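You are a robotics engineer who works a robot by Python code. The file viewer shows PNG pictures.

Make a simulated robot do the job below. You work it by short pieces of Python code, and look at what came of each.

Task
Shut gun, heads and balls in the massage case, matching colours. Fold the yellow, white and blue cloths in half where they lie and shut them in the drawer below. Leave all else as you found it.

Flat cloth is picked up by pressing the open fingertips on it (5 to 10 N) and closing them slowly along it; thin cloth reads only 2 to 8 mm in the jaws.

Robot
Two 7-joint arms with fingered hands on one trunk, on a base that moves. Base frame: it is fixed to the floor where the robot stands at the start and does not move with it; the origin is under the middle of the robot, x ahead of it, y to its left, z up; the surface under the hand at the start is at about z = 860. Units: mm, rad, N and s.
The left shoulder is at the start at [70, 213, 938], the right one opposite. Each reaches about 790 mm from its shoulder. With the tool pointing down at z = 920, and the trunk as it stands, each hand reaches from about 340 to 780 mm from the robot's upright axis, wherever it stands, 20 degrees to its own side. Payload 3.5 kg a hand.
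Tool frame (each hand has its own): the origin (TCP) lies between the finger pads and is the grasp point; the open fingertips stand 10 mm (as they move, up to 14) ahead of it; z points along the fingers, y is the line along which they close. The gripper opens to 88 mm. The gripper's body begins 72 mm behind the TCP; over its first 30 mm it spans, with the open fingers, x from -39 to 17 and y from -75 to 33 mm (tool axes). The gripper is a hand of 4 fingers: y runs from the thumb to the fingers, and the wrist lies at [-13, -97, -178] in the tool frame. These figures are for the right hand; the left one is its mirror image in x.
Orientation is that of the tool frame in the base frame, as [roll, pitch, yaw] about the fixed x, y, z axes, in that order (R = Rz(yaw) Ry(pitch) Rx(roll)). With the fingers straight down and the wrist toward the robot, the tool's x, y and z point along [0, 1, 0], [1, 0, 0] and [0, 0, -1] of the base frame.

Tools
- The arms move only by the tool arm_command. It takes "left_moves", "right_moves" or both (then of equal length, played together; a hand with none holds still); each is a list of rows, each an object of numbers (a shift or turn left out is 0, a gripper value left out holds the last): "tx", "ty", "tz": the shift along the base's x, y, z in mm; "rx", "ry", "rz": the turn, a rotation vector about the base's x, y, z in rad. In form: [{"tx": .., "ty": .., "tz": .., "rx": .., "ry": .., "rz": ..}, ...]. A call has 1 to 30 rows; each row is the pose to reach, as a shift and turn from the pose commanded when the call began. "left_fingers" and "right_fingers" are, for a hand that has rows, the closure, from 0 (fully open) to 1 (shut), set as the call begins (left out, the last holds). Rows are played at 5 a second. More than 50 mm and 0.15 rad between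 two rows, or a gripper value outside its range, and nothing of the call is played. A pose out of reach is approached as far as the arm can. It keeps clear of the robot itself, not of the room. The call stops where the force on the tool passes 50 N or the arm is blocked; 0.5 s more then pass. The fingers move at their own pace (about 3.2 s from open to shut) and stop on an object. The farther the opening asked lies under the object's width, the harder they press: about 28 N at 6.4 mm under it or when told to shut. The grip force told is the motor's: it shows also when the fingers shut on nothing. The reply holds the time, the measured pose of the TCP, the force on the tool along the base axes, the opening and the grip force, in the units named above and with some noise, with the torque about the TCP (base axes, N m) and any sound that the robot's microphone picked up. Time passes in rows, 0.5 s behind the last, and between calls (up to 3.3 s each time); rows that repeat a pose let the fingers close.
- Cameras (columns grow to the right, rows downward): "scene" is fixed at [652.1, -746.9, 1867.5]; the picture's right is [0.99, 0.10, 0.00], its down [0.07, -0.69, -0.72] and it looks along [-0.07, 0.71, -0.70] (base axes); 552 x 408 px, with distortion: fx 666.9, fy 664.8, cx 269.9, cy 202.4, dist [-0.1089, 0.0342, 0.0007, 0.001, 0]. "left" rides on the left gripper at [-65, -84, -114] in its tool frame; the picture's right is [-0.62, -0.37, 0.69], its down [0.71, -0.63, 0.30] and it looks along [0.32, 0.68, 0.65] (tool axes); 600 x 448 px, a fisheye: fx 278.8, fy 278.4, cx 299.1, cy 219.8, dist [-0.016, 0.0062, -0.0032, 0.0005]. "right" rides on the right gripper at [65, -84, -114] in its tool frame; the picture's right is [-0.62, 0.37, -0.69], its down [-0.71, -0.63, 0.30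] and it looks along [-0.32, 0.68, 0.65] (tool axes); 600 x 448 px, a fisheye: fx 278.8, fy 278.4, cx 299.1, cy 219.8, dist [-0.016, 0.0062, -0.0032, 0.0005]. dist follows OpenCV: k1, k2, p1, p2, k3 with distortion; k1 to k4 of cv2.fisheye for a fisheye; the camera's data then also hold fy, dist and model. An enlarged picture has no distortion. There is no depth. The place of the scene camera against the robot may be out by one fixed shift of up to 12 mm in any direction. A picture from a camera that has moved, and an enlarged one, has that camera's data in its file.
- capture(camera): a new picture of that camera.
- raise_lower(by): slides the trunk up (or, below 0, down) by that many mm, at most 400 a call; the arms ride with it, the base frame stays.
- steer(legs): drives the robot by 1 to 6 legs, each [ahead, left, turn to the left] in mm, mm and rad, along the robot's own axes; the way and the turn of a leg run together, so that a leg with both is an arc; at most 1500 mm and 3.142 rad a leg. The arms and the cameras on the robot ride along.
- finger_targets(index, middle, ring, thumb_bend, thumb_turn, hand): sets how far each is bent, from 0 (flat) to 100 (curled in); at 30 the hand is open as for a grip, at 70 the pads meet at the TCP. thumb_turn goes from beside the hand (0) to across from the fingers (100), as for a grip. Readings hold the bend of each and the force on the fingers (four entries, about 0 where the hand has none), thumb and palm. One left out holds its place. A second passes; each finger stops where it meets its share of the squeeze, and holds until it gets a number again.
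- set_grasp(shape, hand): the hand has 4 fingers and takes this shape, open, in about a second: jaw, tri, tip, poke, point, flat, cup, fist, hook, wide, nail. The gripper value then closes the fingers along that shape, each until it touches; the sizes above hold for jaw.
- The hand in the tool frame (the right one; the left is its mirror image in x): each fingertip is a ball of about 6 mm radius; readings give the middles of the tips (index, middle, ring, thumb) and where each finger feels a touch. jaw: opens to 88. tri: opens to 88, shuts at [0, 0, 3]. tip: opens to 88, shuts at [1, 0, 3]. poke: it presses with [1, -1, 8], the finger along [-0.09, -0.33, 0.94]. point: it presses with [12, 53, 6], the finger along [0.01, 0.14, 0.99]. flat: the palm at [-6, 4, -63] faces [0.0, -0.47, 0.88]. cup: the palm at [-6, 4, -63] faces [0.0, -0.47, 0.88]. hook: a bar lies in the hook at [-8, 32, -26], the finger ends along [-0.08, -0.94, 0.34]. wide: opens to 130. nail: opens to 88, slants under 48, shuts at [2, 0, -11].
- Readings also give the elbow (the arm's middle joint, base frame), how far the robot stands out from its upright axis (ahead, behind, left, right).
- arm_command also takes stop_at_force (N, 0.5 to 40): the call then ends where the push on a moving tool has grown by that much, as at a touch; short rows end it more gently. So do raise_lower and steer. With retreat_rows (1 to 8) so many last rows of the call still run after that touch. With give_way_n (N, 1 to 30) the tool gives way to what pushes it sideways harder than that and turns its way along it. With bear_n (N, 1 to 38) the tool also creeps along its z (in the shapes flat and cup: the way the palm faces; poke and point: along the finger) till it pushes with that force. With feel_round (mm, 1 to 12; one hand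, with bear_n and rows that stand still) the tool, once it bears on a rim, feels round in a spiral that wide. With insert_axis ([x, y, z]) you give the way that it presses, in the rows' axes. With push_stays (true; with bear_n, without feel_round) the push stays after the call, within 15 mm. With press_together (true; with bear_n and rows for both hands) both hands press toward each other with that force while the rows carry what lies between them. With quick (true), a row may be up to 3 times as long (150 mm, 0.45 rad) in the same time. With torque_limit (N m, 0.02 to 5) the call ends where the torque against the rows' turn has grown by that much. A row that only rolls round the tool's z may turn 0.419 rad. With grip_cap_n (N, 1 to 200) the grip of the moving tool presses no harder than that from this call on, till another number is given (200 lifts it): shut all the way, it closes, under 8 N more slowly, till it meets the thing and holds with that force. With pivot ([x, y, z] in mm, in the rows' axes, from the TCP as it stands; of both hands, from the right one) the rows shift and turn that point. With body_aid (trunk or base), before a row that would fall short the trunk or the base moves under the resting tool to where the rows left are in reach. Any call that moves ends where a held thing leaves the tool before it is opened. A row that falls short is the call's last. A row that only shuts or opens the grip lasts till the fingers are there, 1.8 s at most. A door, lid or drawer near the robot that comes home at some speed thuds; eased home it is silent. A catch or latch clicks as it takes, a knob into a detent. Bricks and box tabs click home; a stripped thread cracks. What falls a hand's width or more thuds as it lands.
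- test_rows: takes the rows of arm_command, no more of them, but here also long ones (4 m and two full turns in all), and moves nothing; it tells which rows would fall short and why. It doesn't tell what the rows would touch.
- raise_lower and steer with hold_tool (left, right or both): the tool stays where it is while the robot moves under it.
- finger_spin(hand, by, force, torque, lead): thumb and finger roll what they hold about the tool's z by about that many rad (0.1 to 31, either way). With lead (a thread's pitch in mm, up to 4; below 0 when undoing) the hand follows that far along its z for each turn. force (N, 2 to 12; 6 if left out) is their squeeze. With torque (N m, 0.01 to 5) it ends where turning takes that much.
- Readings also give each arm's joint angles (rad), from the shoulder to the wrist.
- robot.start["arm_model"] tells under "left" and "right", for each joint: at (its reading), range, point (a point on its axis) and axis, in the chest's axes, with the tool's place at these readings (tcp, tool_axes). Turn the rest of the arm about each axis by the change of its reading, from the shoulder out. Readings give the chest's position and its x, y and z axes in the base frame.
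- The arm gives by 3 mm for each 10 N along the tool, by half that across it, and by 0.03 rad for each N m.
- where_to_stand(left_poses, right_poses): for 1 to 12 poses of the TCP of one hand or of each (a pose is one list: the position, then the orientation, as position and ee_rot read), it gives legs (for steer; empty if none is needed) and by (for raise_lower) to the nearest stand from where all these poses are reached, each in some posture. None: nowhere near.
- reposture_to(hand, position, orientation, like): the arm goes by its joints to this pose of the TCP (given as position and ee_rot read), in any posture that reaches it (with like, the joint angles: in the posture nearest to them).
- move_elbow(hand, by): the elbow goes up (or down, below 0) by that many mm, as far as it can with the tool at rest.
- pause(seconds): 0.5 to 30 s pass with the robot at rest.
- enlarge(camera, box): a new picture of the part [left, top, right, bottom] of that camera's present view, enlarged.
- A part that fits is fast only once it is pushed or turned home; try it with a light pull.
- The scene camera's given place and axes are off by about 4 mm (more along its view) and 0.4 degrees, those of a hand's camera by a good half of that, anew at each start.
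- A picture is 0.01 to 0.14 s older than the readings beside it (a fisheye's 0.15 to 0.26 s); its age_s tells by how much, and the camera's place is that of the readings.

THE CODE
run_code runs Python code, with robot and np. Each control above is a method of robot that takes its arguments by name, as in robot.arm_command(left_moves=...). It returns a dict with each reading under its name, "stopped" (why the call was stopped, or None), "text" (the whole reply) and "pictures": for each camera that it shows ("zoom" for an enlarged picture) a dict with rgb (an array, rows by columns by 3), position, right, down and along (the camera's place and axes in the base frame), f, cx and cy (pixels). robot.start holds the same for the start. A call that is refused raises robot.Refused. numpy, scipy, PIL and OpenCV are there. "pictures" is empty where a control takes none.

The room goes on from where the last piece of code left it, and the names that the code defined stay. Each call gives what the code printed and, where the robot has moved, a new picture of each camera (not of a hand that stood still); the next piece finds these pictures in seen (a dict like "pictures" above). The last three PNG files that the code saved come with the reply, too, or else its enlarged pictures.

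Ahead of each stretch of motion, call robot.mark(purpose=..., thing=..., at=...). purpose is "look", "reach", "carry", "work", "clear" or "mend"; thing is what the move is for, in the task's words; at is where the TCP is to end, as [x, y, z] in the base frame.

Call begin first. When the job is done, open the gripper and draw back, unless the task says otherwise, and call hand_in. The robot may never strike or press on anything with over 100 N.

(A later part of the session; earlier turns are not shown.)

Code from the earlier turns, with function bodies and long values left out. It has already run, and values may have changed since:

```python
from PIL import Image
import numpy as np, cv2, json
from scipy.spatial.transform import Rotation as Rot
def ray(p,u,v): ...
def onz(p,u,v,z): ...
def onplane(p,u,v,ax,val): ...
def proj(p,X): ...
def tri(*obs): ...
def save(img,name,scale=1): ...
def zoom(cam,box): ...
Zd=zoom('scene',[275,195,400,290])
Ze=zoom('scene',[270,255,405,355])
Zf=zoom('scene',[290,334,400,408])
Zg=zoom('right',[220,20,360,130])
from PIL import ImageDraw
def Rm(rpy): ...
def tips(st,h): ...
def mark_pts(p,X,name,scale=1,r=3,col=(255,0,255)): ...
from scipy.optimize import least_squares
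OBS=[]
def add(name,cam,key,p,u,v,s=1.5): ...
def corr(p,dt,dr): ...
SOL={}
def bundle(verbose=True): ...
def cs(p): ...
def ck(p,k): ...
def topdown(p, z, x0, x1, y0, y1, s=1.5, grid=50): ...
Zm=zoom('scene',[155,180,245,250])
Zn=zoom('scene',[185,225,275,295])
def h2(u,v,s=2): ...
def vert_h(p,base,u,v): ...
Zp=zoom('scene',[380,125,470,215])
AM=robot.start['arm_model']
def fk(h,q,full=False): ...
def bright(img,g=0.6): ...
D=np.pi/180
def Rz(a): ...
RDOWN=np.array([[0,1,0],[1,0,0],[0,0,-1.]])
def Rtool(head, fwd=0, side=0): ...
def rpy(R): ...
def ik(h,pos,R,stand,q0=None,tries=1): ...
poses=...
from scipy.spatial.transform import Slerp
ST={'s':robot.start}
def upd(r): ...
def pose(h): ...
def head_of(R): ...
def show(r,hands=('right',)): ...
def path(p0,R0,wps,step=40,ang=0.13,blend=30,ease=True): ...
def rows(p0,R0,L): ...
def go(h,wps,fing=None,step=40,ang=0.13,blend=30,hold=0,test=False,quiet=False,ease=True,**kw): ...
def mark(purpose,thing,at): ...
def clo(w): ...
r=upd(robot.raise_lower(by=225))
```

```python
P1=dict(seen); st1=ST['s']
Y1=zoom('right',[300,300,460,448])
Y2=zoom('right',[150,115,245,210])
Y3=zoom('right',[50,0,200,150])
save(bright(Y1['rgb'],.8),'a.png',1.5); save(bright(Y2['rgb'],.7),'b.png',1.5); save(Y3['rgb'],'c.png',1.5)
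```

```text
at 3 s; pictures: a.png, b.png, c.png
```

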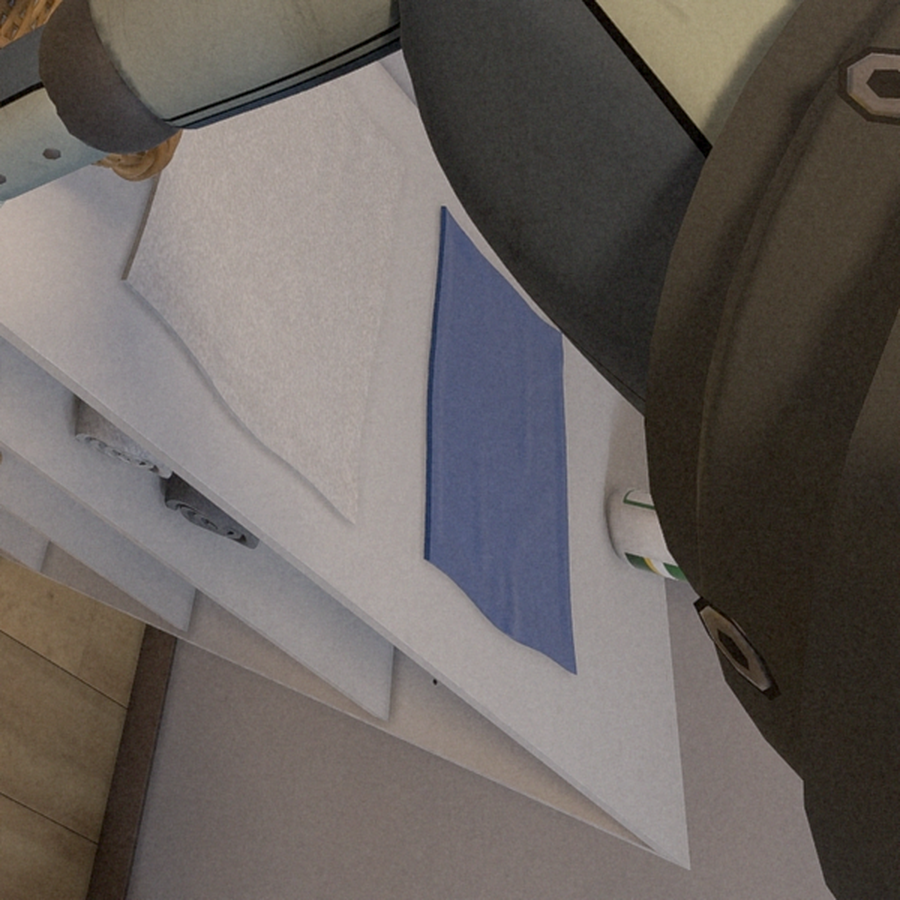

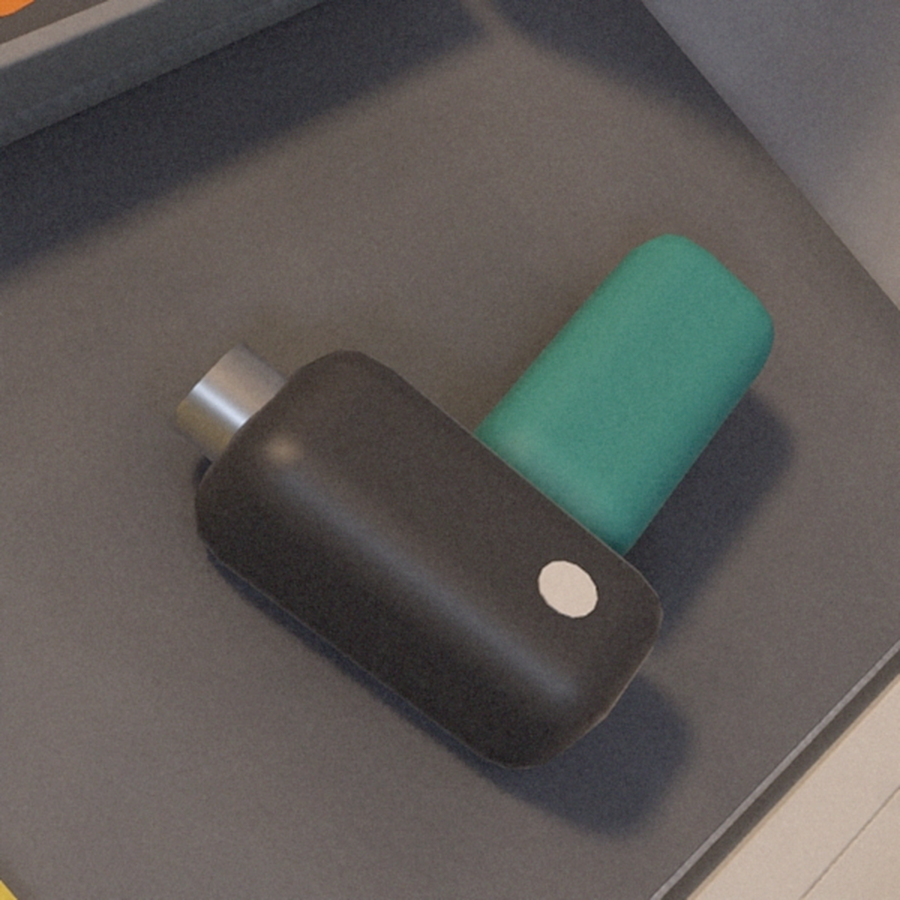

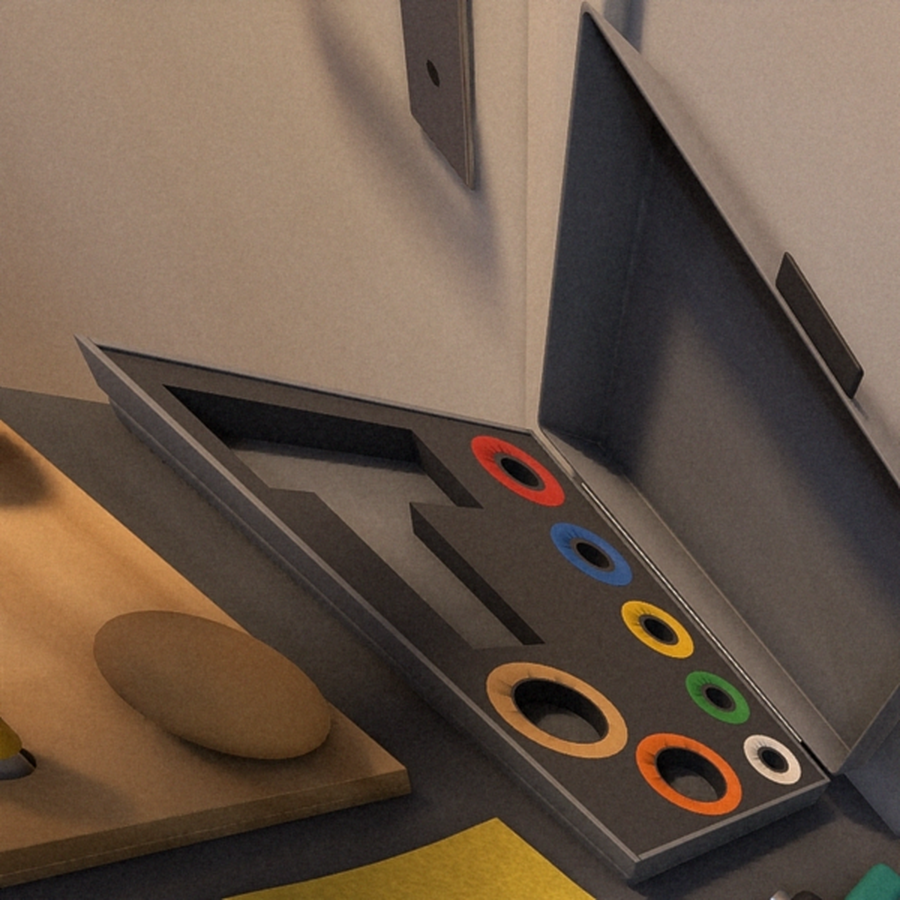

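```python
Y4=zoom('left',[330,55,520,245])
Y5=zoom('left',[415,165,600,410])
Y6=zoom('left',[455,5,545,95])
save(Y4['rgb'],'a.png',1.5); save(Y5['rgb'],'b.png',1.5); save(bright(Y6['rgb'],.7),'c.png',1.5)
```

```text
at 3 s; pictures: a.png, b.png, c.png
```

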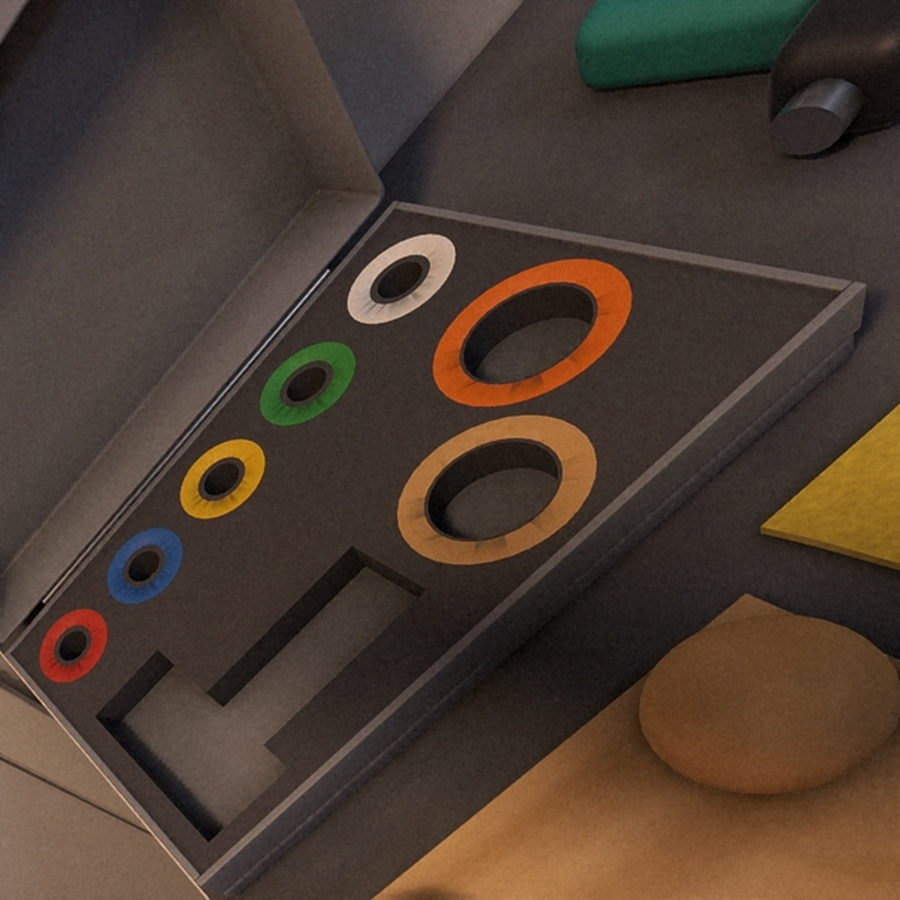

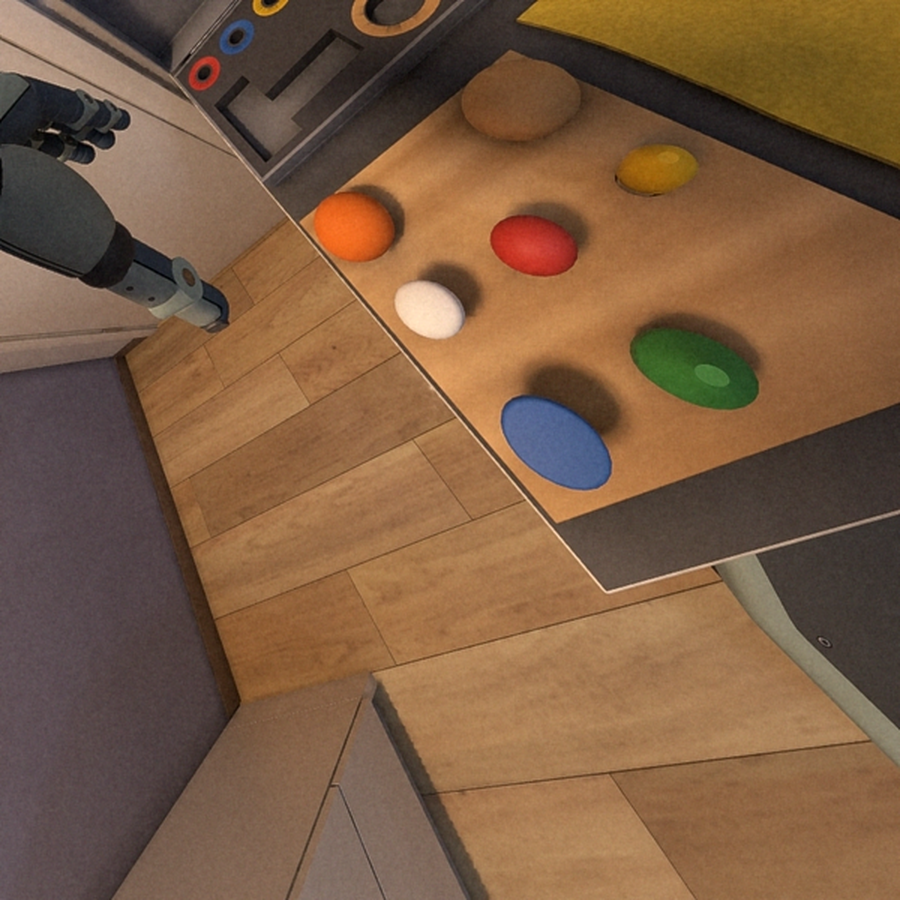

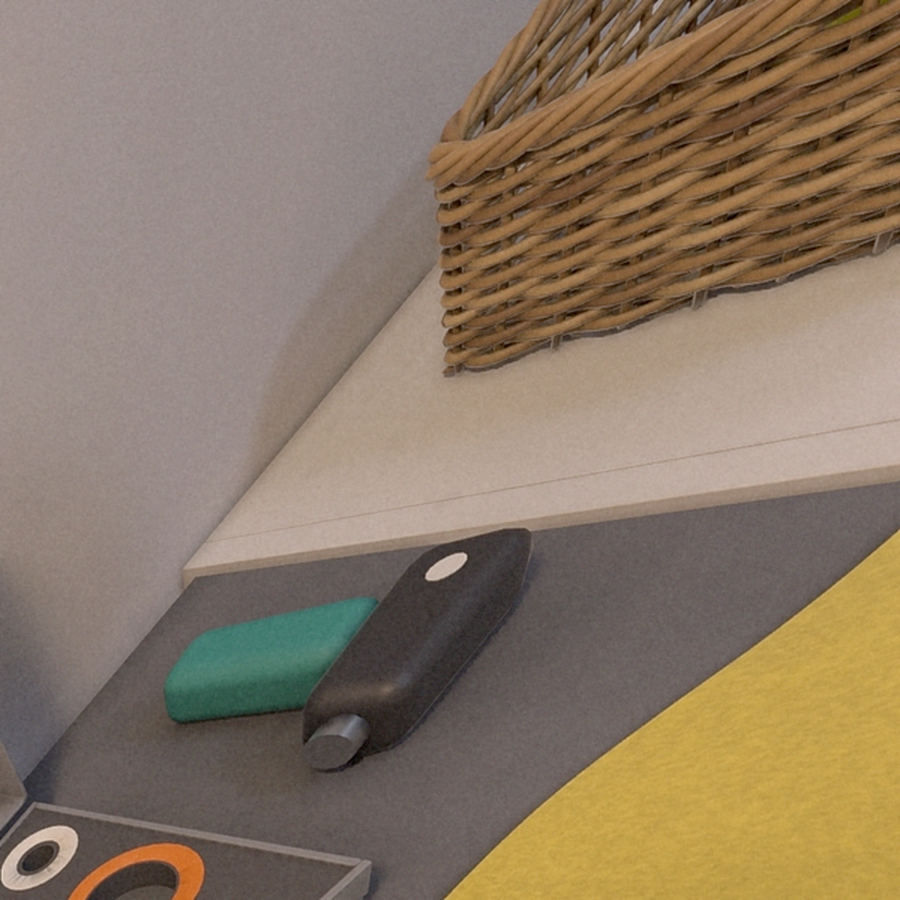

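```python
def a15(n,cam,key,p,u,v,s=1.5): add(n,cam,key,p,*h2(u,v,1.5),s)
add('white','scene','s',Ze,412,253)
add('oh','scene','s',Ze,238,225); add('wh','scene','s',Ze,151,110)
add('T6','scene','s',Zd,223,155); add('T7','scene','s',Zd,132,148)
for n,u,v in [('red',517,471),('blue',591,554),('yel',657,629),('green',717,697),('white',772,760),('T5',162,385),('T1',414,430),('T2',481,508),('T6',412,503),('T3',545,644),('T7',319,492),('clothc',497,819)]:
    a15(n,'right','R1',Y3,u,v)
a15('button','right','R1',Y2,568,589,2); a15('button','left','L1',Y6,446,567)
for n,u,v in [('red',73,645),('blue',145,566),('yel',222,479),('green',307,383),('white',401,279),('T1',95,717),('T2',158,651),('T6',207,692),('T3',351,547),('T4',425,591),('T7',265,745),('T5',211,842),('clothc',762,528)]:
    a15(n,'left','L1',Y4,u,v)
for n,u,v in [('ob',354,227),('rh',534,245),('wb',521,97)]: a15(n,'left','L1',Y5,u,v,2)
add('bluetop','scene','s',Zm,*h2(356,200),2); a15('bluetop','left','L1',Y5,555,441,2)
add('greentop','scene','s',Zm,*h2(274,482)); a15('greentop','left','L1',Y5,712,375,2)
add('yeltop','scene','s',Zn,*h2(258,287)); a15('yeltop','left','L1',Y5,671,157,2)
add('boardc','scene','s',Zn,*h2(881,710)); a15('boardc','left','L1',Y4,748,594); a15('boardc','right','R1',Y3,409,768)
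add('tab1','scene','s',Zp,*h2(524,443),3); a15('tab1','right','R1',Y3,786,253,2)
add('tab2','scene','s',Zp,*h2(538,657),3); a15('tab2','right','R1',Y3,860,372,2)
add('lidc','scene','s',Zp,*h2(443,112),3); a15('lidc','right','R1',Y3,585,4,2)
bundle()
```

```text
L0 [ 0.2 -1.1  1.4  2.6 -3.5  5.5]
L1 [ 0.4  0.7  1.5 -1.2 -1.6  2.7]
R0 [-1.1 -0.4 -0.7 -0.5  1.7  0.1]
R1 [ 0.2  0.9 -0.9 -2.   0.4 -2.2]
s [  3.3  -0.4 -14.4  -3.6   3.6  -1.5]
T1 [710.4 212.2 888.6]
T2 [709.9 165.  888.8]
T3 [669.7  74.9 888.9]
T4 [628.4  75.1 888.9]
T5 [610.3 211.8 889.4]
T6 [669.5 163.2 889.7]
T7 [627.6 163.3 890. ]
blue [758.2 136.4 889. ]
bluetop [380.9 192.4 928.6]
boardc [550.8  22.8 877.5]
button [ 678.7 -200.6  898.1]
clothc [570.6  -5.1 860.4]
green [758.4  20.7 888.9]
greentop [380.1 125.8 927.4]
lidc [ 816.6  225.7 1090.5]
ob [516.1 192.4 900. ]
oh [  -136.3 -21296.7  29454.3]
red [758.  194.7 889.2]
rh [448.8 125.  910.3]
tab1 [ 823.   107.8 1106.9]
tab2 [ 821.9   48.8 1107.3]
wb [516.   57.2 898.7]
wh [   223.2  22775.8 -27286.6]
white [758.7 -37.4 889.3]
yel [758.4  78.8 888.8]
yeltop [448.1  57.1 929.1]
[]
at 3 s; pictures: none, as the robot has not moved
```

```python
OBS[:]=[o for o in OBS if o[0] not in('oh','wh')]
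bundle(False)
def sd_box(X,c,half,r,th):
    q=np.abs((X-c)@Rz(th))-(np.array(half)-r)
    return np.linalg.norm(np.maximum(q,0),axis=1)+np.minimum(q.max(1),0)-r
def minsd(p,u,v,c,half,r,th):
    o,d=ray(p,u,v); t0=(c-o)@d; t=t0+np.linspace(-70,70,561)
    return sd_box(o+t[:,None]*d,c,half,r,th).min()
y2=ck(Y2,'R1'); f_=cs(Zf); g_=ck(Zg,'R0'); y6=ck(Y6,'L1')
HS=[(y2,)+h2(u,v,1.5) for u,v in [(490,415),(622,268),(636,540),(760,368),(705,247),(760,303)]]+[(f_,u,v) for u,v in [(245,242),(440,229),(255,377),(455,362),(489,270),(493,315)]]+[(y6,)+h2(u,v,1.5) for u,v in [(215,628),(350,600),(190,722),(290,711),(165,695)]]
BS=[(y2,)+h2(u,v,1.5) for u,v in [(385,369),(630,562),(225,570),(480,752),(215,466),(300,378),(648,660),(575,742)]]+[(f_,u,v) for u,v in [(71,225),(90,385),(200,195),(225,340),(105,165),(170,160)]]
def gres(x):
    bx,by,th,bw,bl,bh,off,hl,hw,hh,hz,r=x
    ex=np.array([np.cos(th),np.sin(th),0]); ey=np.array([-np.sin(th),np.cos(th),0])
    cb=np.array([bx,by,Z0+bh]); ch=np.array([bx,by,Z0+hz])+ey*off+ex*(bw+hl-5)
    return [minsd(p,u,v,cb,[bw,bl,bh],r,th) for p,u,v in BS]+[minsd(p,u,v,ch,[hl+0,hw,hh],r,th) for p,u,v in HS]+[(r-10)*.3,(bh-19)*.2]
Z0=858.5
so=least_squares(gres,[675,-182,.17,21,41,19,-5,48,18,16,16,10],diff_step=1e-3,x_scale=[1,1,.02]+[1]*9)
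print(np.round(so.x,2).tolist(),np.degrees(so.x[2])); print(so.fun)
GUN=so.x
topdown(ck(P1['right'],'R1'),865,400,950,-1500,-200,0.9,100).save('a.png')
e=cs(Ze); print('wood hole',onz(e,151,110,889),'orange hole',onz(e,238,225,889))
```

```text
[674.95, -181.75, 0.18, 21.43, 41.37, 18.55, -7.34, 47.35, 18.09, 17.86, 15.54, 8.54] 10.253315578803681
[-0.9  0.6  1.4 -0.   0.3 -0.3  0.5 -0.5 -0.8 -0.3 -0.1  0.4 -0.   0.1  0.1 -0.8  0.9  0.6  0.2 -0.7  0.4  0.1 -0.7 -0.7  1.  -0.1  0.1 -0.5  0.3  0.6 -0.5
 -0.4 -0.1]
wood hole [641.1  30.9 889. ] orange hole [683.1 -29.6 889. ]
at 3 s; pictures: a.png
```

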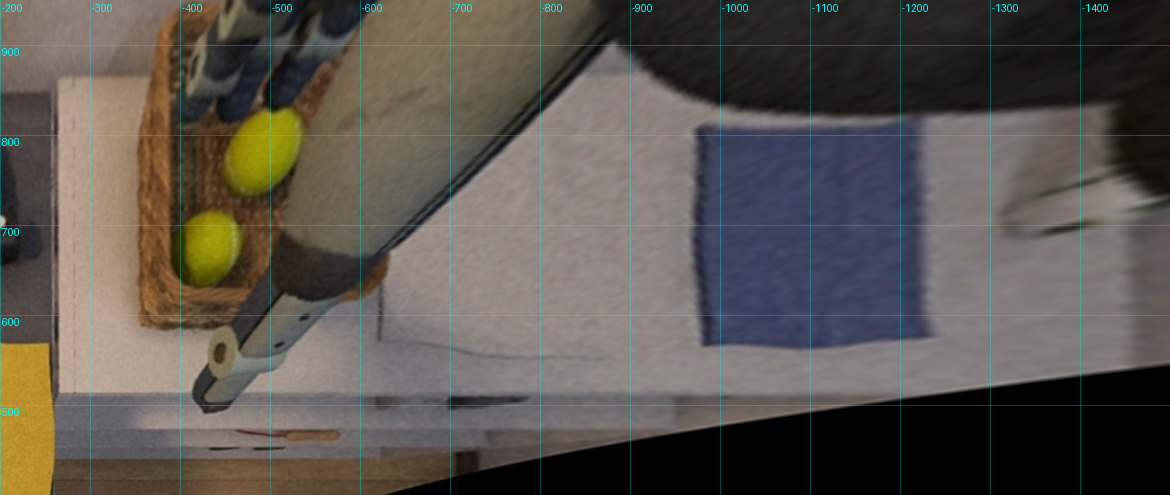

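```python
th=GUN[2]; ex=np.array([np.cos(th),np.sin(th),0]); ey=np.array([-np.sin(th),np.cos(th),0])
GP=np.array([GUN[0],GUN[1],884])+ey*GUN[6]+ex*40; print(GP)
mark('reach','gun',GP)
r=upd(robot.steer(legs=[[0,-10,0.71]],hold_tool='right')); show(r,('left','right')); print(r['right_joint angles'],r['right_elbow'],r['stands out'])
RG=Rtool(90+np.degrees(th))
go('right',[(GP+[-20,0,130],Rtool(80)),(GP+[0,0,70],RG),(GP,RG)],test=True)
```

```text
[ 715.6 -181.9  884. ]
left pos [248.4, 495.3, 1119.1] head 41.1 z [-0.009, -0.003, -1.0] F [0.2, -0.1, 0.0] T [0.01, 0.02, 0.01] w 87.6 gf 0.0 ff [0.1, 0.0, 0.0, 0.0, 0.1, 0.1]
right pos [490.4, -272.7, 1139.4] head 0.7 z [-0.004, -0.0, -1.0] F [0.2, 0.2, -0.2] T [-0.02, 0.0, -0.03] w 87.6 gf 0.1 ff [0.1, 0.0, 0.0, 0.1, 0.0, 0.1]
t 10.0 base [3.7, -8.6, 0.716] chest [4.6, -7.8, 1163.0]
[2.962, -0.063, -1.717, 2.26, -0.77, -0.414, -0.459] [239.0, -99.1, 1455.0] [580.0, 260.0, 460.0, 580.0]
17 rows: every row is in reach
right fingertips at the last pose, as now bent (base frame): [[701.0, -135.0, 882.0], [715.0, -132.0, 881.0], [729.0, -129.0, 884.0], [724.0, -232.0, 883.0]]
at 10 s; pictures: scene, right, left
```

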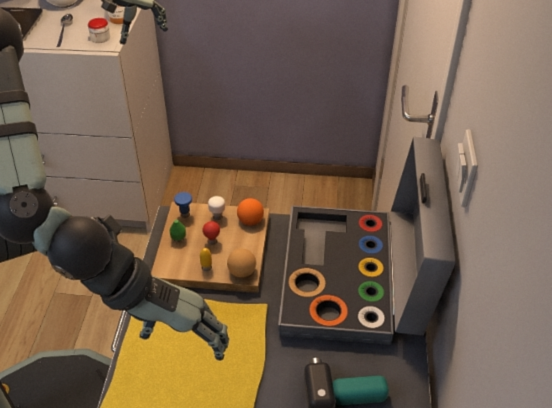

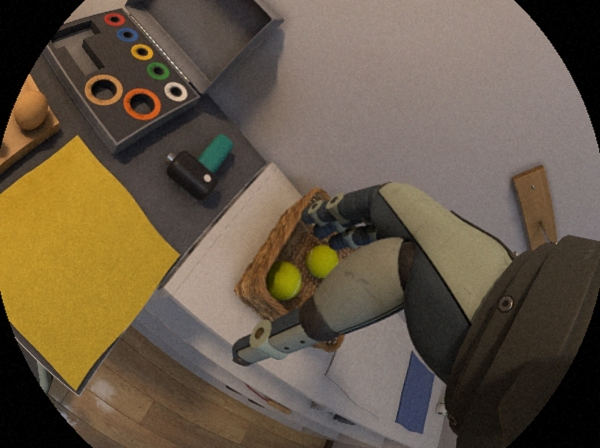

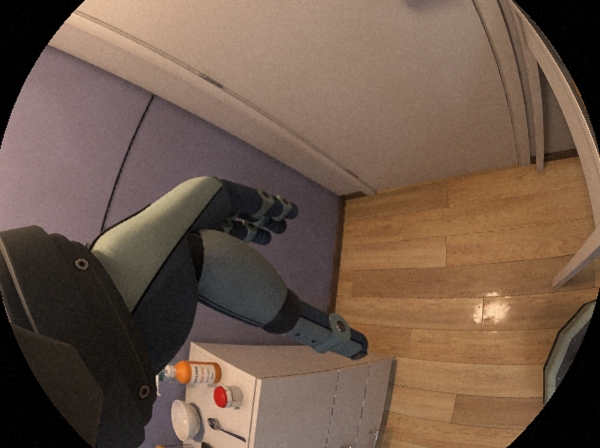

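```python
mark('reach','gun',GP)
r=go('right',[(GP+[-15,0,120],Rtool(88)),(GP+[0,0,48],RG)],fing=clo(62))
print(r['right_joint angles'],r['right_fingertips'])
def overlay(p,segs,name,scale=1.5,g=1):
    im=Image.fromarray(bright(p['rgb'],g)); im=im.resize((int(im.width*scale),int(im.height*scale)),Image.LANCZOS); d=ImageDraw.Draw(im)
    for X in segs:
        X=np.atleast_2d(X); uv=(proj(p,X)+.5)*scale-.5
        if len(X)==1: u,v=uv[0]; d.ellipse([u-3,v-3,u+3,v+3],outline=(255,0,255))
        else: d.line([tuple(a) for a in uv],fill=(255,0,255))
    im.save(name)
def circ(c,r,n=40): a=np.linspace(0,2*np.pi,n); return np.array(c)+np.stack([r*np.cos(a),r*np.sin(a),0*a],1)
def zoom_at(cam,X,half):
    p=robot.capture(camera=cam)['pictures'][cam]; u,v=proj(p,X)[0]
    W,Hh=p['rgb'].shape[1],p['rgb'].shape[0]
    hv=half if cam!='scene' else half*0.74
    u=np.clip(u,half,W-half); v=np.clip(v,hv,Hh-hv)
    return zoom(cam,[int(round(u-half)),int(round(v-hv)),int(round(u+half)),int(round(v+hv))])
X1=zoom_at('right',GP,130)
overlay(X1,[circ(SOL['P']['button'],6)]+[t for t in tips(r,'right')],'a.png',1.5,.7)
X2=zoom_at('scene',GP+[0,0,20],60)
overlay(cs(X2),[circ(SOL['P']['button'],6)]+[t for t in tips(r,'right')],'b.png',2,.8)
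```

```text
right pos [715.3, -181.4, 932.2] head 100.1 z [-0.001, 0.004, -1.0] F [0.3, -0.1, -0.1] T [0.03, 0.04, 0.01] w 63.2 gf 0.1 ff [0.0, 0.1, 0.0, 0.0, 0.1, 0.1]
t 14.0 base [3.7, -8.6, 0.716] chest [6.5, -8.4, 1162.9]
  >> right joints allow a turn about the tool's z of: [4.189, -0.175]
[1.916, 1.169, 0.171, 0.597, -0.607, -1.436, -1.477] [[5.5, 37.3, 3.2], [-8.8, 36.6, 3.6], [-22.9, 36.3, -0.5], [-0.1, -37.8, 3.7]]
at 14 s; pictures: scene, right, a.png, b.png
```

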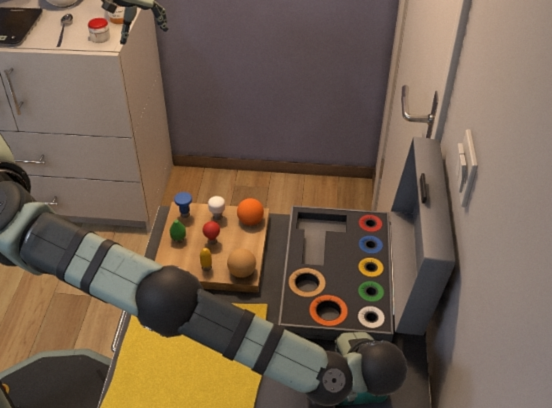

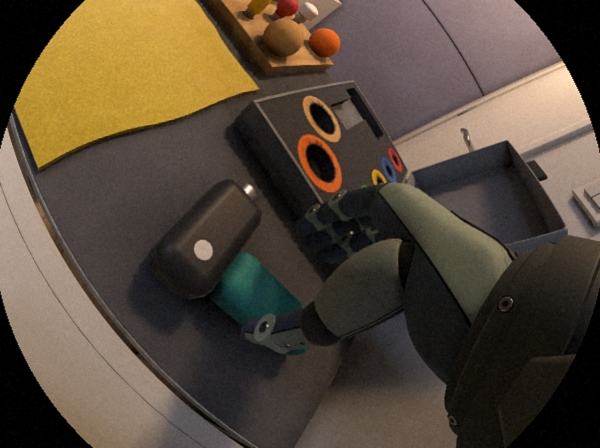

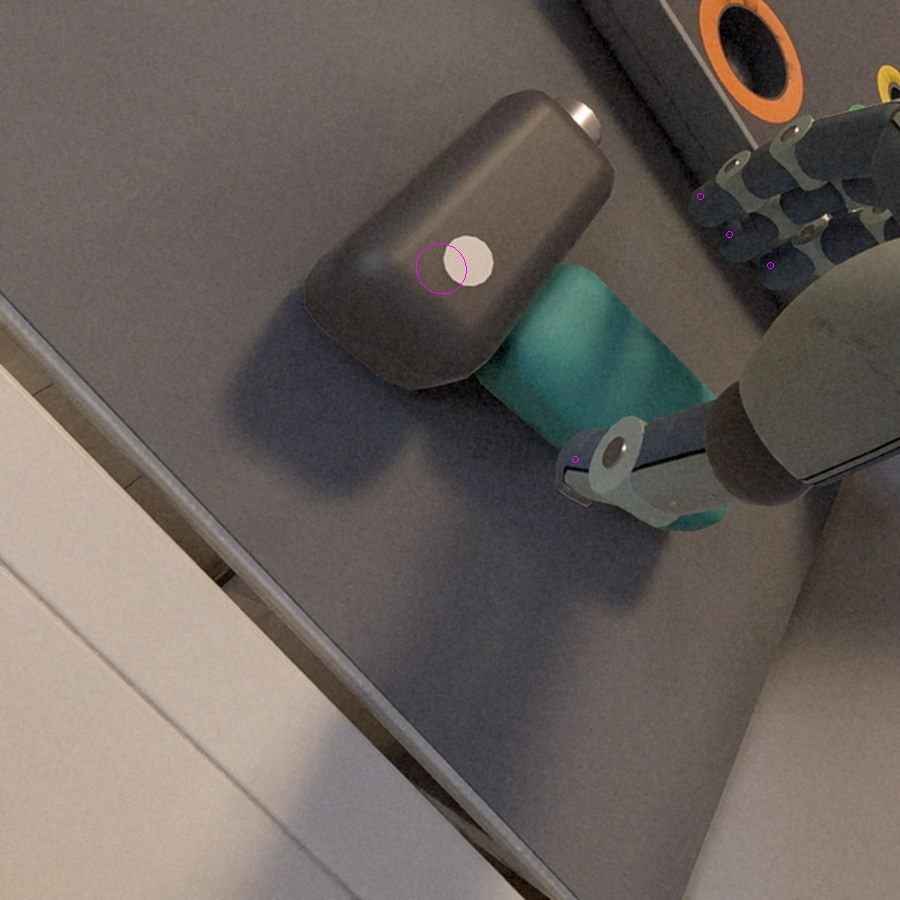

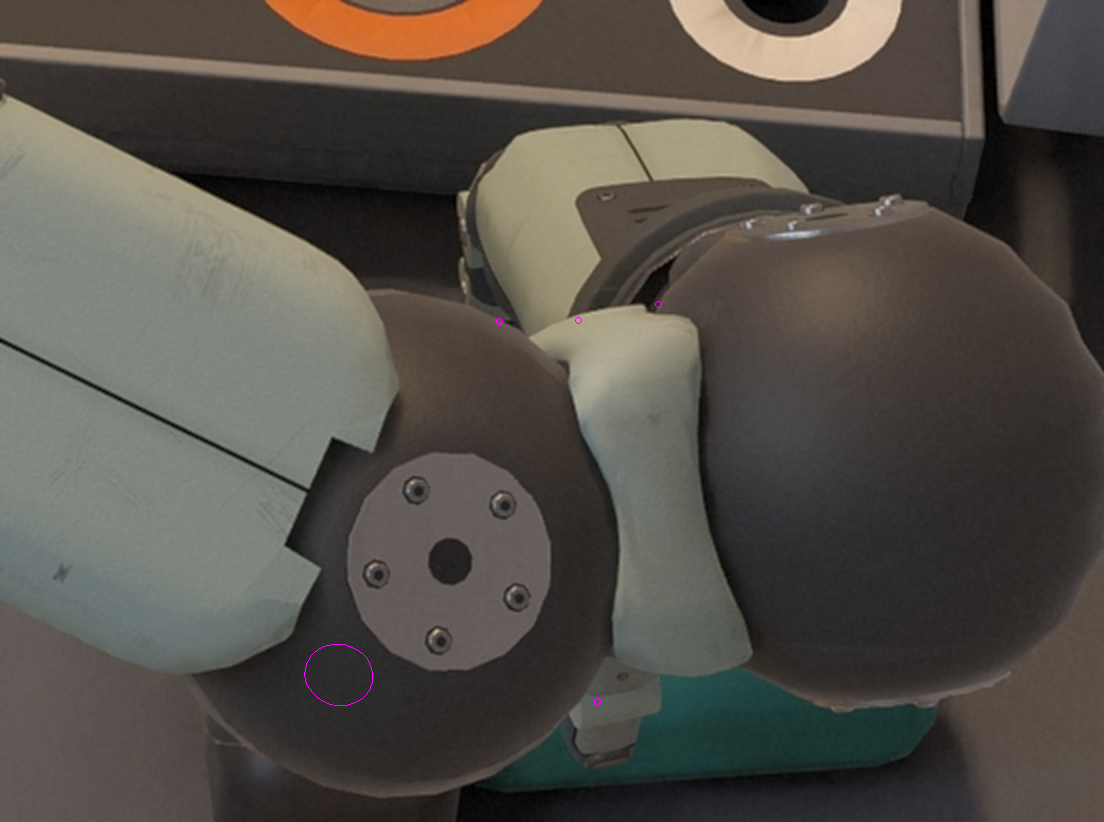

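```python
from scipy.ndimage import map_coordinates, gaussian_filter
PP=SOL['P']
RING={'red':[PP['red'][:2],23.4],'blue':[PP['blue'][:2],23.4],'yellow':[PP['yel'][:2],23.4],'green':[PP['green'][:2],23.4],'white':[PP['white'][:2],23.4],'orange':[np.array([683.1,-29.6]),34.],'wood':[np.array([641.1,30.9]),34.]}
ZF=889.
def ringmask(rgb,name):
    hsv=cv2.cvtColor(cv2.GaussianBlur(rgb.astype(np.uint8),(0,0),1.0),cv2.COLOR_RGB2HSV).astype(float)
    h,s,v=hsv[...,0]*2,hsv[...,1]/255,hsv[...,2]/255
    if name=='red': return ((h<12)|(h>340))&(s>.55)&(v>.2)
    if name=='blue': return (h>200)&(h<240)&(s>.42)&(v>.2)
    if name=='yellow': return (h>35)&(h<58)&(s>.6)&(v>.3)
    if name=='green': return (h>85)&(h<150)&(s>.38)&(v>.14)
    if name=='white': return (s<.35)&(v>.5)
    if name=='orange': return (h>10)&(h<28)&(s>.68)&(v>.35)
    if name=='wood': return (h>22)&(h<40)&(s>.42)&(s<.78)&(v>.38)
def ring_edges(p,name,c=None,R=None,z=None,win=9):
    c=RING[name][0] if c is None else c; R=RING[name][1] if R is None else R; z=ZF if z is None else z
    M=ringmask(p['rgb'],name).astype(float); img=p['rgb'].astype(float); out=[]
    Hh,W=M.shape
    for a in np.linspace(0,2*np.pi,48,endpoint=False):
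        rr=np.arange(R-win,R+win,.1); X=np.stack([c[0]+rr*np.cos(a),c[1]+rr*np.sin(a),np.full(len(rr),z)],1)
        uv=proj(p,X)
        if uv.min()<2 or uv[:,0].max()>W-3 or uv[:,1].max()>Hh-3: continue
        m=map_coordinates(M,[uv[:,1],uv[:,0]],order=1)>.5
        k=np.where(m[:-1]&~m[1:])[0]
        if len(k)==0: continue
        k=k[np.argmin(np.abs(k-len(rr)/2))]
        if k<18 or k>len(rr)-18 or not m[k-15:k].all(): continue
        col=np.stack([map_coordinates(img[...,j],[uv[k-17:k+17,1],uv[k-17:k+17,0]],order=1) for j in range(3)],1)
        ci,co=col[:5].mean(0),col[-5:].mean(0)
        if co.max()>125 or (co.max()-co.min())>30: continue
        t=(col-co)@(ci-co)/((ci-co)@(ci-co)); kk=k-17+np.clip(t,0,1).sum()-.5
        out.append([np.interp(kk,np.arange(len(rr)),uv[:,0]),np.interp(kk,np.arange(len(rr)),uv[:,1])])
    return np.array(out).reshape(-1,2)
def rays(p,uv): return np.array([ray(p,u,v)[1] for u,v in uv])
def fit_circle(X,R=None):
    f=lambda x: np.hypot(X[:,0]-x[0],X[:,1]-x[1])-(x[2] if R is None else R)
    so=least_squares(f,[*X.mean(0)[:2],R or 23.],loss='soft_l1',f_scale=.3); return so.x,np.std(so.fun)
for nm,pic in [('scene',cs(Zd)),('scene',cs(Ze)),('L1',ck(Y4,'L1')),('R1',ck(Y3,'R1'))]:
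    for n in RING:
        E=ring_edges(pic,n)
        if len(E)>30:
            X=np.array([onz(pic,u,v,ZF) for u,v in E]); print(nm,n,len(E),*fit_circle(X))
X3=zoom('right',[200,10,420,230]); save(bright(X3['rgb'],.8),'a.png',1.5)
X4=zoom('right',[10,60,170,220]); save(bright(X4['rgb'],.8),'b.png',1.5)
```

```text
scene red 48 [758.2 194.9  23.1] 0.05912722499731881
scene blue 48 [758.2 136.9  22.9] 0.08028659816656283
scene yellow 48 [758.4  79.   23.1] 0.050243913184820306
scene wood 31 [640.6  31.1  33.5] 0.0651508230591039
scene yellow 41 [758.4  79.   23.1] 0.05182331638326572
scene green 48 [758.5  21.1  23. ] 0.05556982098403327
scene white 48 [758.7 -36.9  23.1] 0.0504228261981764
scene orange 48 [682.7 -28.9  33.5] 0.06009920643576243
scene wood 48 [640.6  31.1  33.5] 0.06220349841034118
L1 red 48 [759.2 194.5  23.4] 0.21456999573026547
L1 blue 48 [759.  136.7  22.6] 0.15785693064608097
L1 yellow 41 [759.4  78.7  23.1] 0.10484713115879256
L1 green 48 [759.5  20.7  23. ] 0.11857349476103081
L1 white 48 [759.6 -37.4  23.1] 0.06449605559269693
L1 orange 48 [683.9 -29.6  33.6] 0.0851423245703699
L1 wood 48 [642.   30.4  33.5] 0.06863168997952225
R1 red 35 [758.4 194.5  23.4] 0.47694935723205373
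R1 blue 39 [758.2 136.6  22.4] 0.3474556310156887
R1 green 48 [759.   21.   23.3] 0.240900369681606
R1 white 47 [759.2 -37.   23.3] 0.19795561548573856
R1 wood 39 [641.2  31.4  33.7] 0.1229392118574029
at 14 s; pictures: a.png, b.png
```

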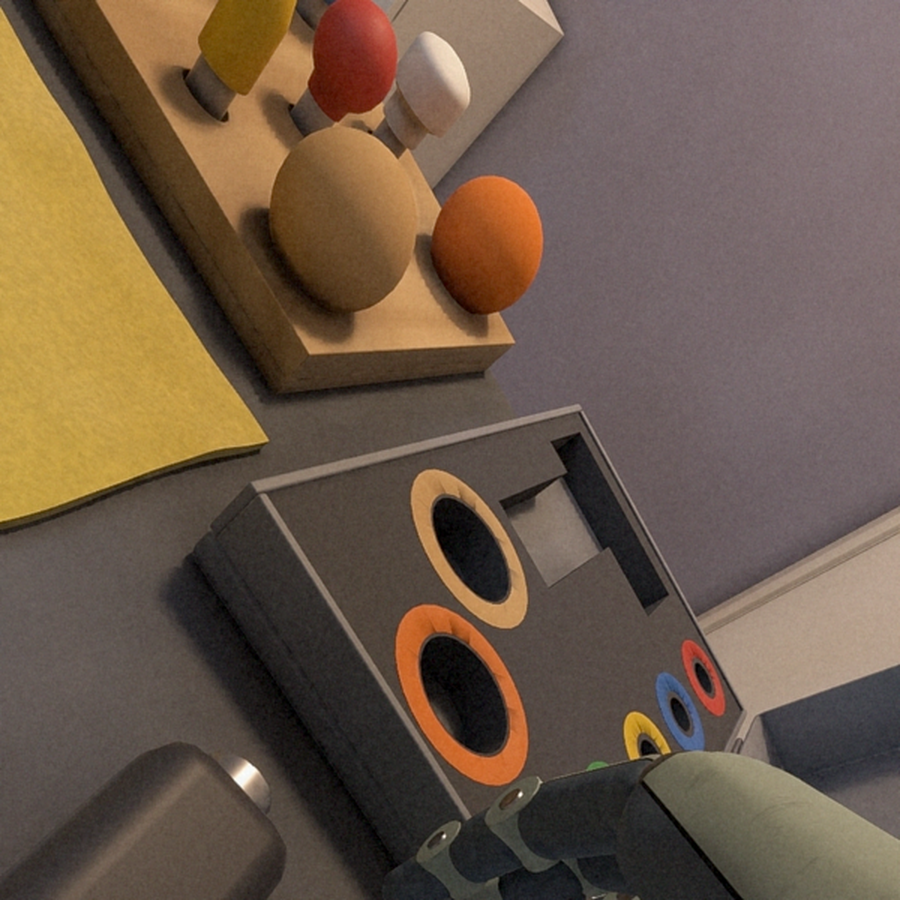

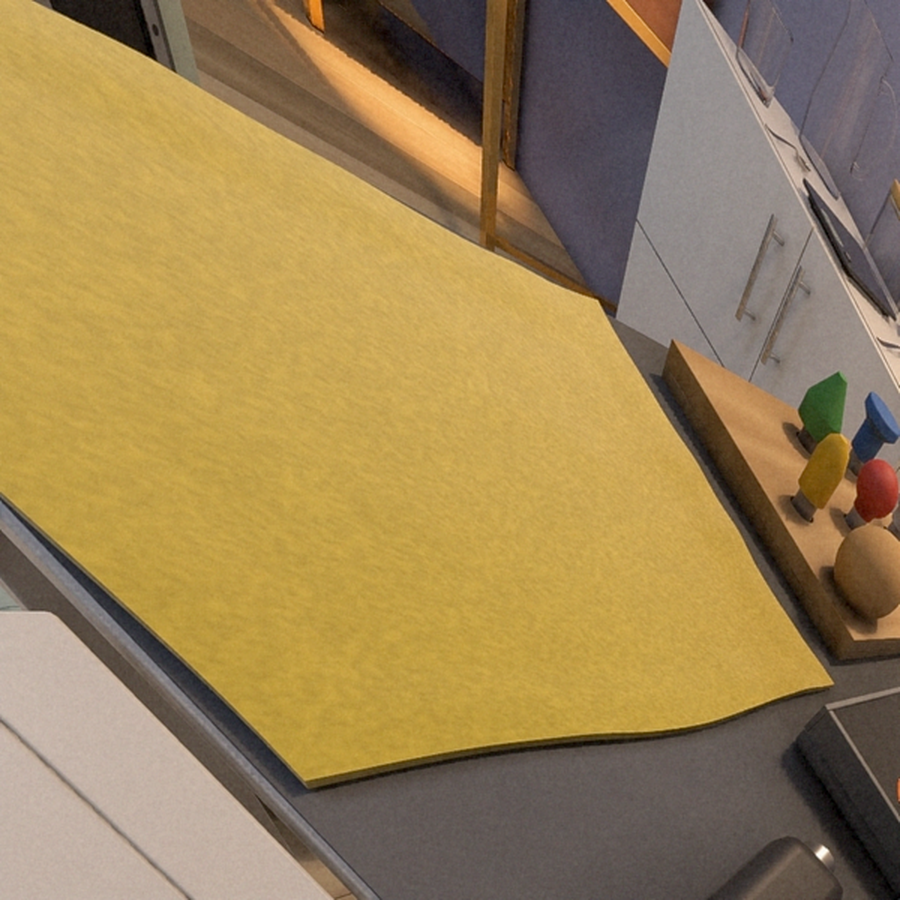

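```python
RING={'red':[np.array([758.2,194.9]),23.05],'blue':[np.array([758.25,136.9]),23.05],'yellow':[np.array([758.4,79.]),23.05],'green':[np.array([758.5,21.1]),23.05],'white':[np.array([758.7,-36.9]),23.05],'orange':[np.array([682.7,-28.9]),33.5],'wood':[np.array([640.6,31.1]),33.5]}
def locate(pics,pts=(),h='right',x0=None,names=None,verbose=True):
    """pics: zooms from one pose; pts: (pic,u,v,X,sigma_px). returns (dt,dr)"""
    x=np.zeros(6) if x0 is None else np.array(x0,float)
    for it in range(3):
        E=[]
        if it or not pts:
            for p in pics:
                q=corr(p,x[:3],x[3:]/1000)
                for n in (names or RING):
                    e=ring_edges(q,n,win=9 if it==0 else 5)
                    if len(e)>=8: E.append((n,np.array(p['position']),rays(p,e)))
        def res(x):
            r=[]; Rr=Rot.from_rotvec(x[3:]/1000).as_matrix()
            for n,o,d in E:
                d2=d@Rr.T; o2=o+x[:3]; X=o2+d2*((ZF-o2[2])/d2[:,2])[:,None]
                r+=list((np.hypot(*(X[:,:2]-RING[n][0]).T)-RING[n][1])/0.6)
            for p,u,v,X,s in pts: r+=list((proj(corr(p,x[:3],x[3:]/1000),X)[0]-[u,v])/s)
            return np.array(r+list(x[:3]/5)+list(x[3:]/8))
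        so=least_squares(res,x,loss='soft_l1'); x=so.x
    P,R=pose(h); c=np.array(pics[0]['position'])
    off=x[:3]+np.cross(x[3:]/1000,P-c)
    if verbose: print('rings',[(n,len(d)) for n,o,d in E],'dt,dr',x,'rms',round(np.sqrt(np.mean(so.fun**2)),2),'TCP seen-told',off)
    return x,off
x,off=locate([X3,X1],pts=[(X1,*h2(469,261,1.5),PP['button'],2),(X3,*h2(268,441,1.5),PP['clothc'],2),(X3,*h2(311,354,1.5),PP['boardc'],3),(X3,*h2(552,441,1.5),PP['T5'],2),(X3,*h2(668,597,1.5),PP['T1'],2)])
# fingertip zooms
X5=zoom('right',[225,180,365,370])
overlay(X5,[t for t in tips(r,'right')],'a.png',1.6,.55)
```

```text
rings [('red', 27), ('blue', 25), ('yellow', 16), ('orange', 38), ('wood', 48), ('yellow', 12), ('orange', 19)] dt,dr [-0.9 -3.2 -7.5  4.6  1.9 12. ] rms 1.21 TCP seen-told [-2.2 -2.1 -7.1]
at 14 s; pictures: a.png
```

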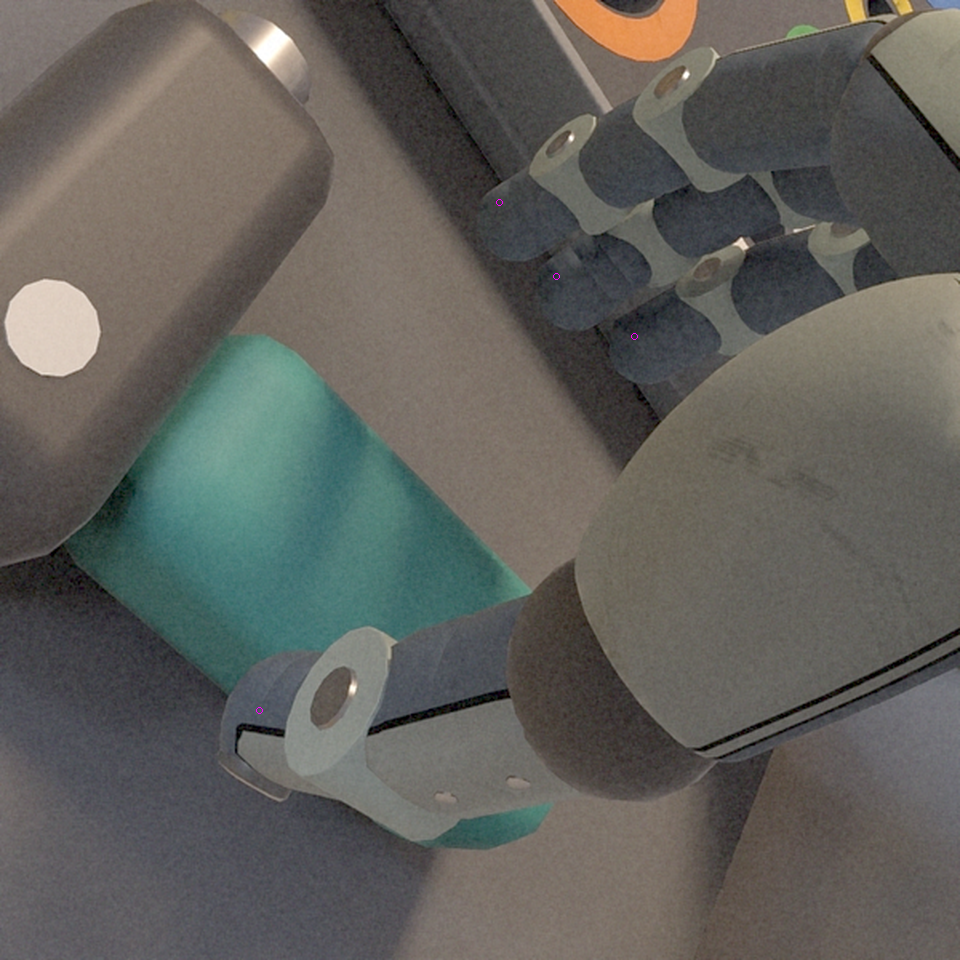

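```python
MOUNT={'right':np.array([-2.5,-.5,-.8]),'left':np.zeros(3)}
def true_off(off,h='right'): return off+pose(h)[1]@MOUNT[h]
o1=true_off(off); print(o1)
RG=Rtool(90+np.degrees(th)-0.6)
mark('reach','gun',GP-o1)
r=go('right',[(GP-o1,RG)],step=25)
r=go('right',[(GP-o1,RG)],fing=1.0,hold=2)
print(r['right_fingertips'])
X6=zoom('right',[170,150,400,380]); save(bright(X6['rgb'],.6),'a.png',1.6)
```

```text
[ 0.4 -2.1 -6.3]
right pos [714.9, -179.8, 890.1] head 99.7 z [-0.004, -0.004, -1.0] F [0.5, -0.4, -0.1] T [0.06, 0.06, 0.02] w 63.2 gf 0.0 ff [0.0, 0.0, 0.0, 0.0, 0.1, 0.1]
t 15.2 base [3.7, -8.6, 0.716] chest [6.5, -8.3, 1162.9]
  >> right joints allow a turn about the tool's z of: [4.014, -0.175]
right pos [715.1, -180.3, 890.6] head 99.7 z [0.003, -0.003, -1.0] F [0.1, -0.3, 0.0] T [0.03, 0.02, 0.0] w 43.6 gf 0.1 ff [0.0, 0.0, 0.0, 0.0, 0.0, 0.1]
t 16.2 base [3.7, -8.6, 0.716] chest [6.6, -8.3, 1162.9]
  >> right joints allow a turn about the tool's z of: [4.014, -0.175]
[[5.3, 24.2, 2.4], [-9.2, 25.4, 3.1], [-22.5, 26.7, 0.5], [0.0, -29.5, 3.4]]
at 16 s; pictures: scene, right, a.png
```

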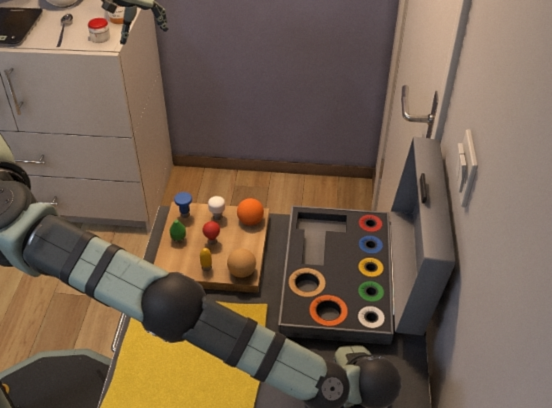

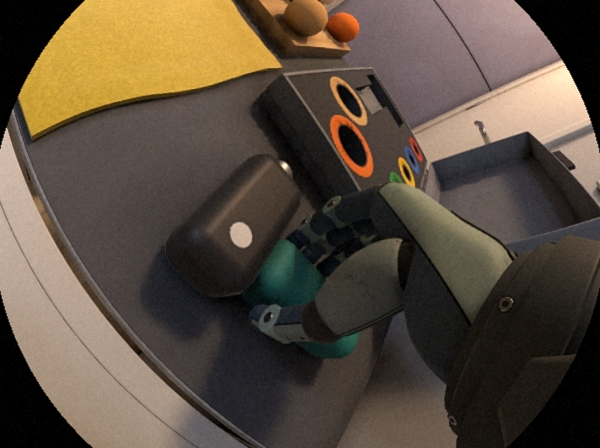

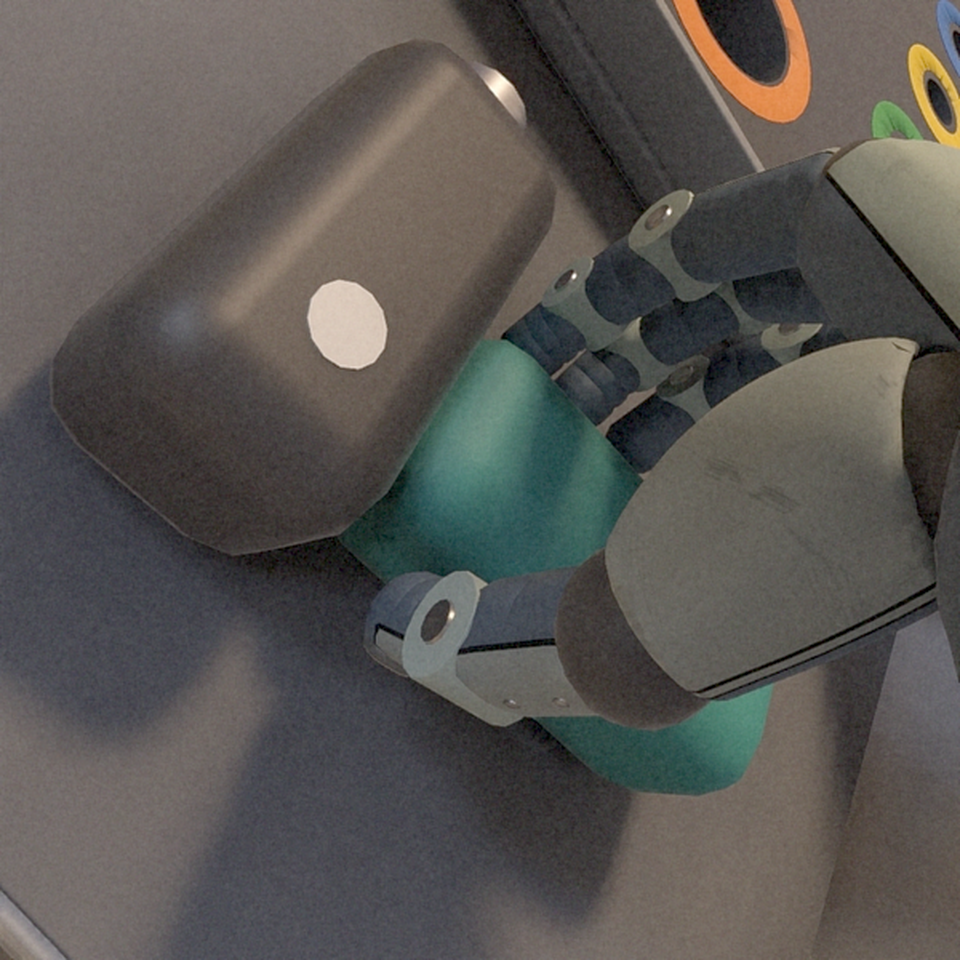

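```python
c=robot.capture(camera='right'); print(c['text'][:600]); print(c.keys())
r=upd(robot.pause(seconds=0.6)); show(r); print(r['right_fingertips'])
X6=zoom('right',[170,150,400,380]); save(bright(X6['rgb'],.6),'a.png',1.6)
```

```text
taken
dict_keys(['stopped', 'text', 'taken', 'pictures'])
right pos [714.8, -180.2, 890.5] head 99.8 z [0.003, -0.003, -1.0] F [-0.1, 0.0, 0.1] T [0.04, 0.0, 0.12] w 29.6 gf 28.0 ff [13.9, 7.8, 4.3, 0.0, 26.1, 0.1]
t 17.1 base [3.7, -8.6, 0.716] chest [6.6, -8.2, 1162.9]
[[4.2, 20.2, 3.1], [-9.9, 19.9, 3.1], [-23.8, 20.8, -0.1], [0.2, -23.6, 2.8]]
at 17 s; pictures: scene, right, a.png
```

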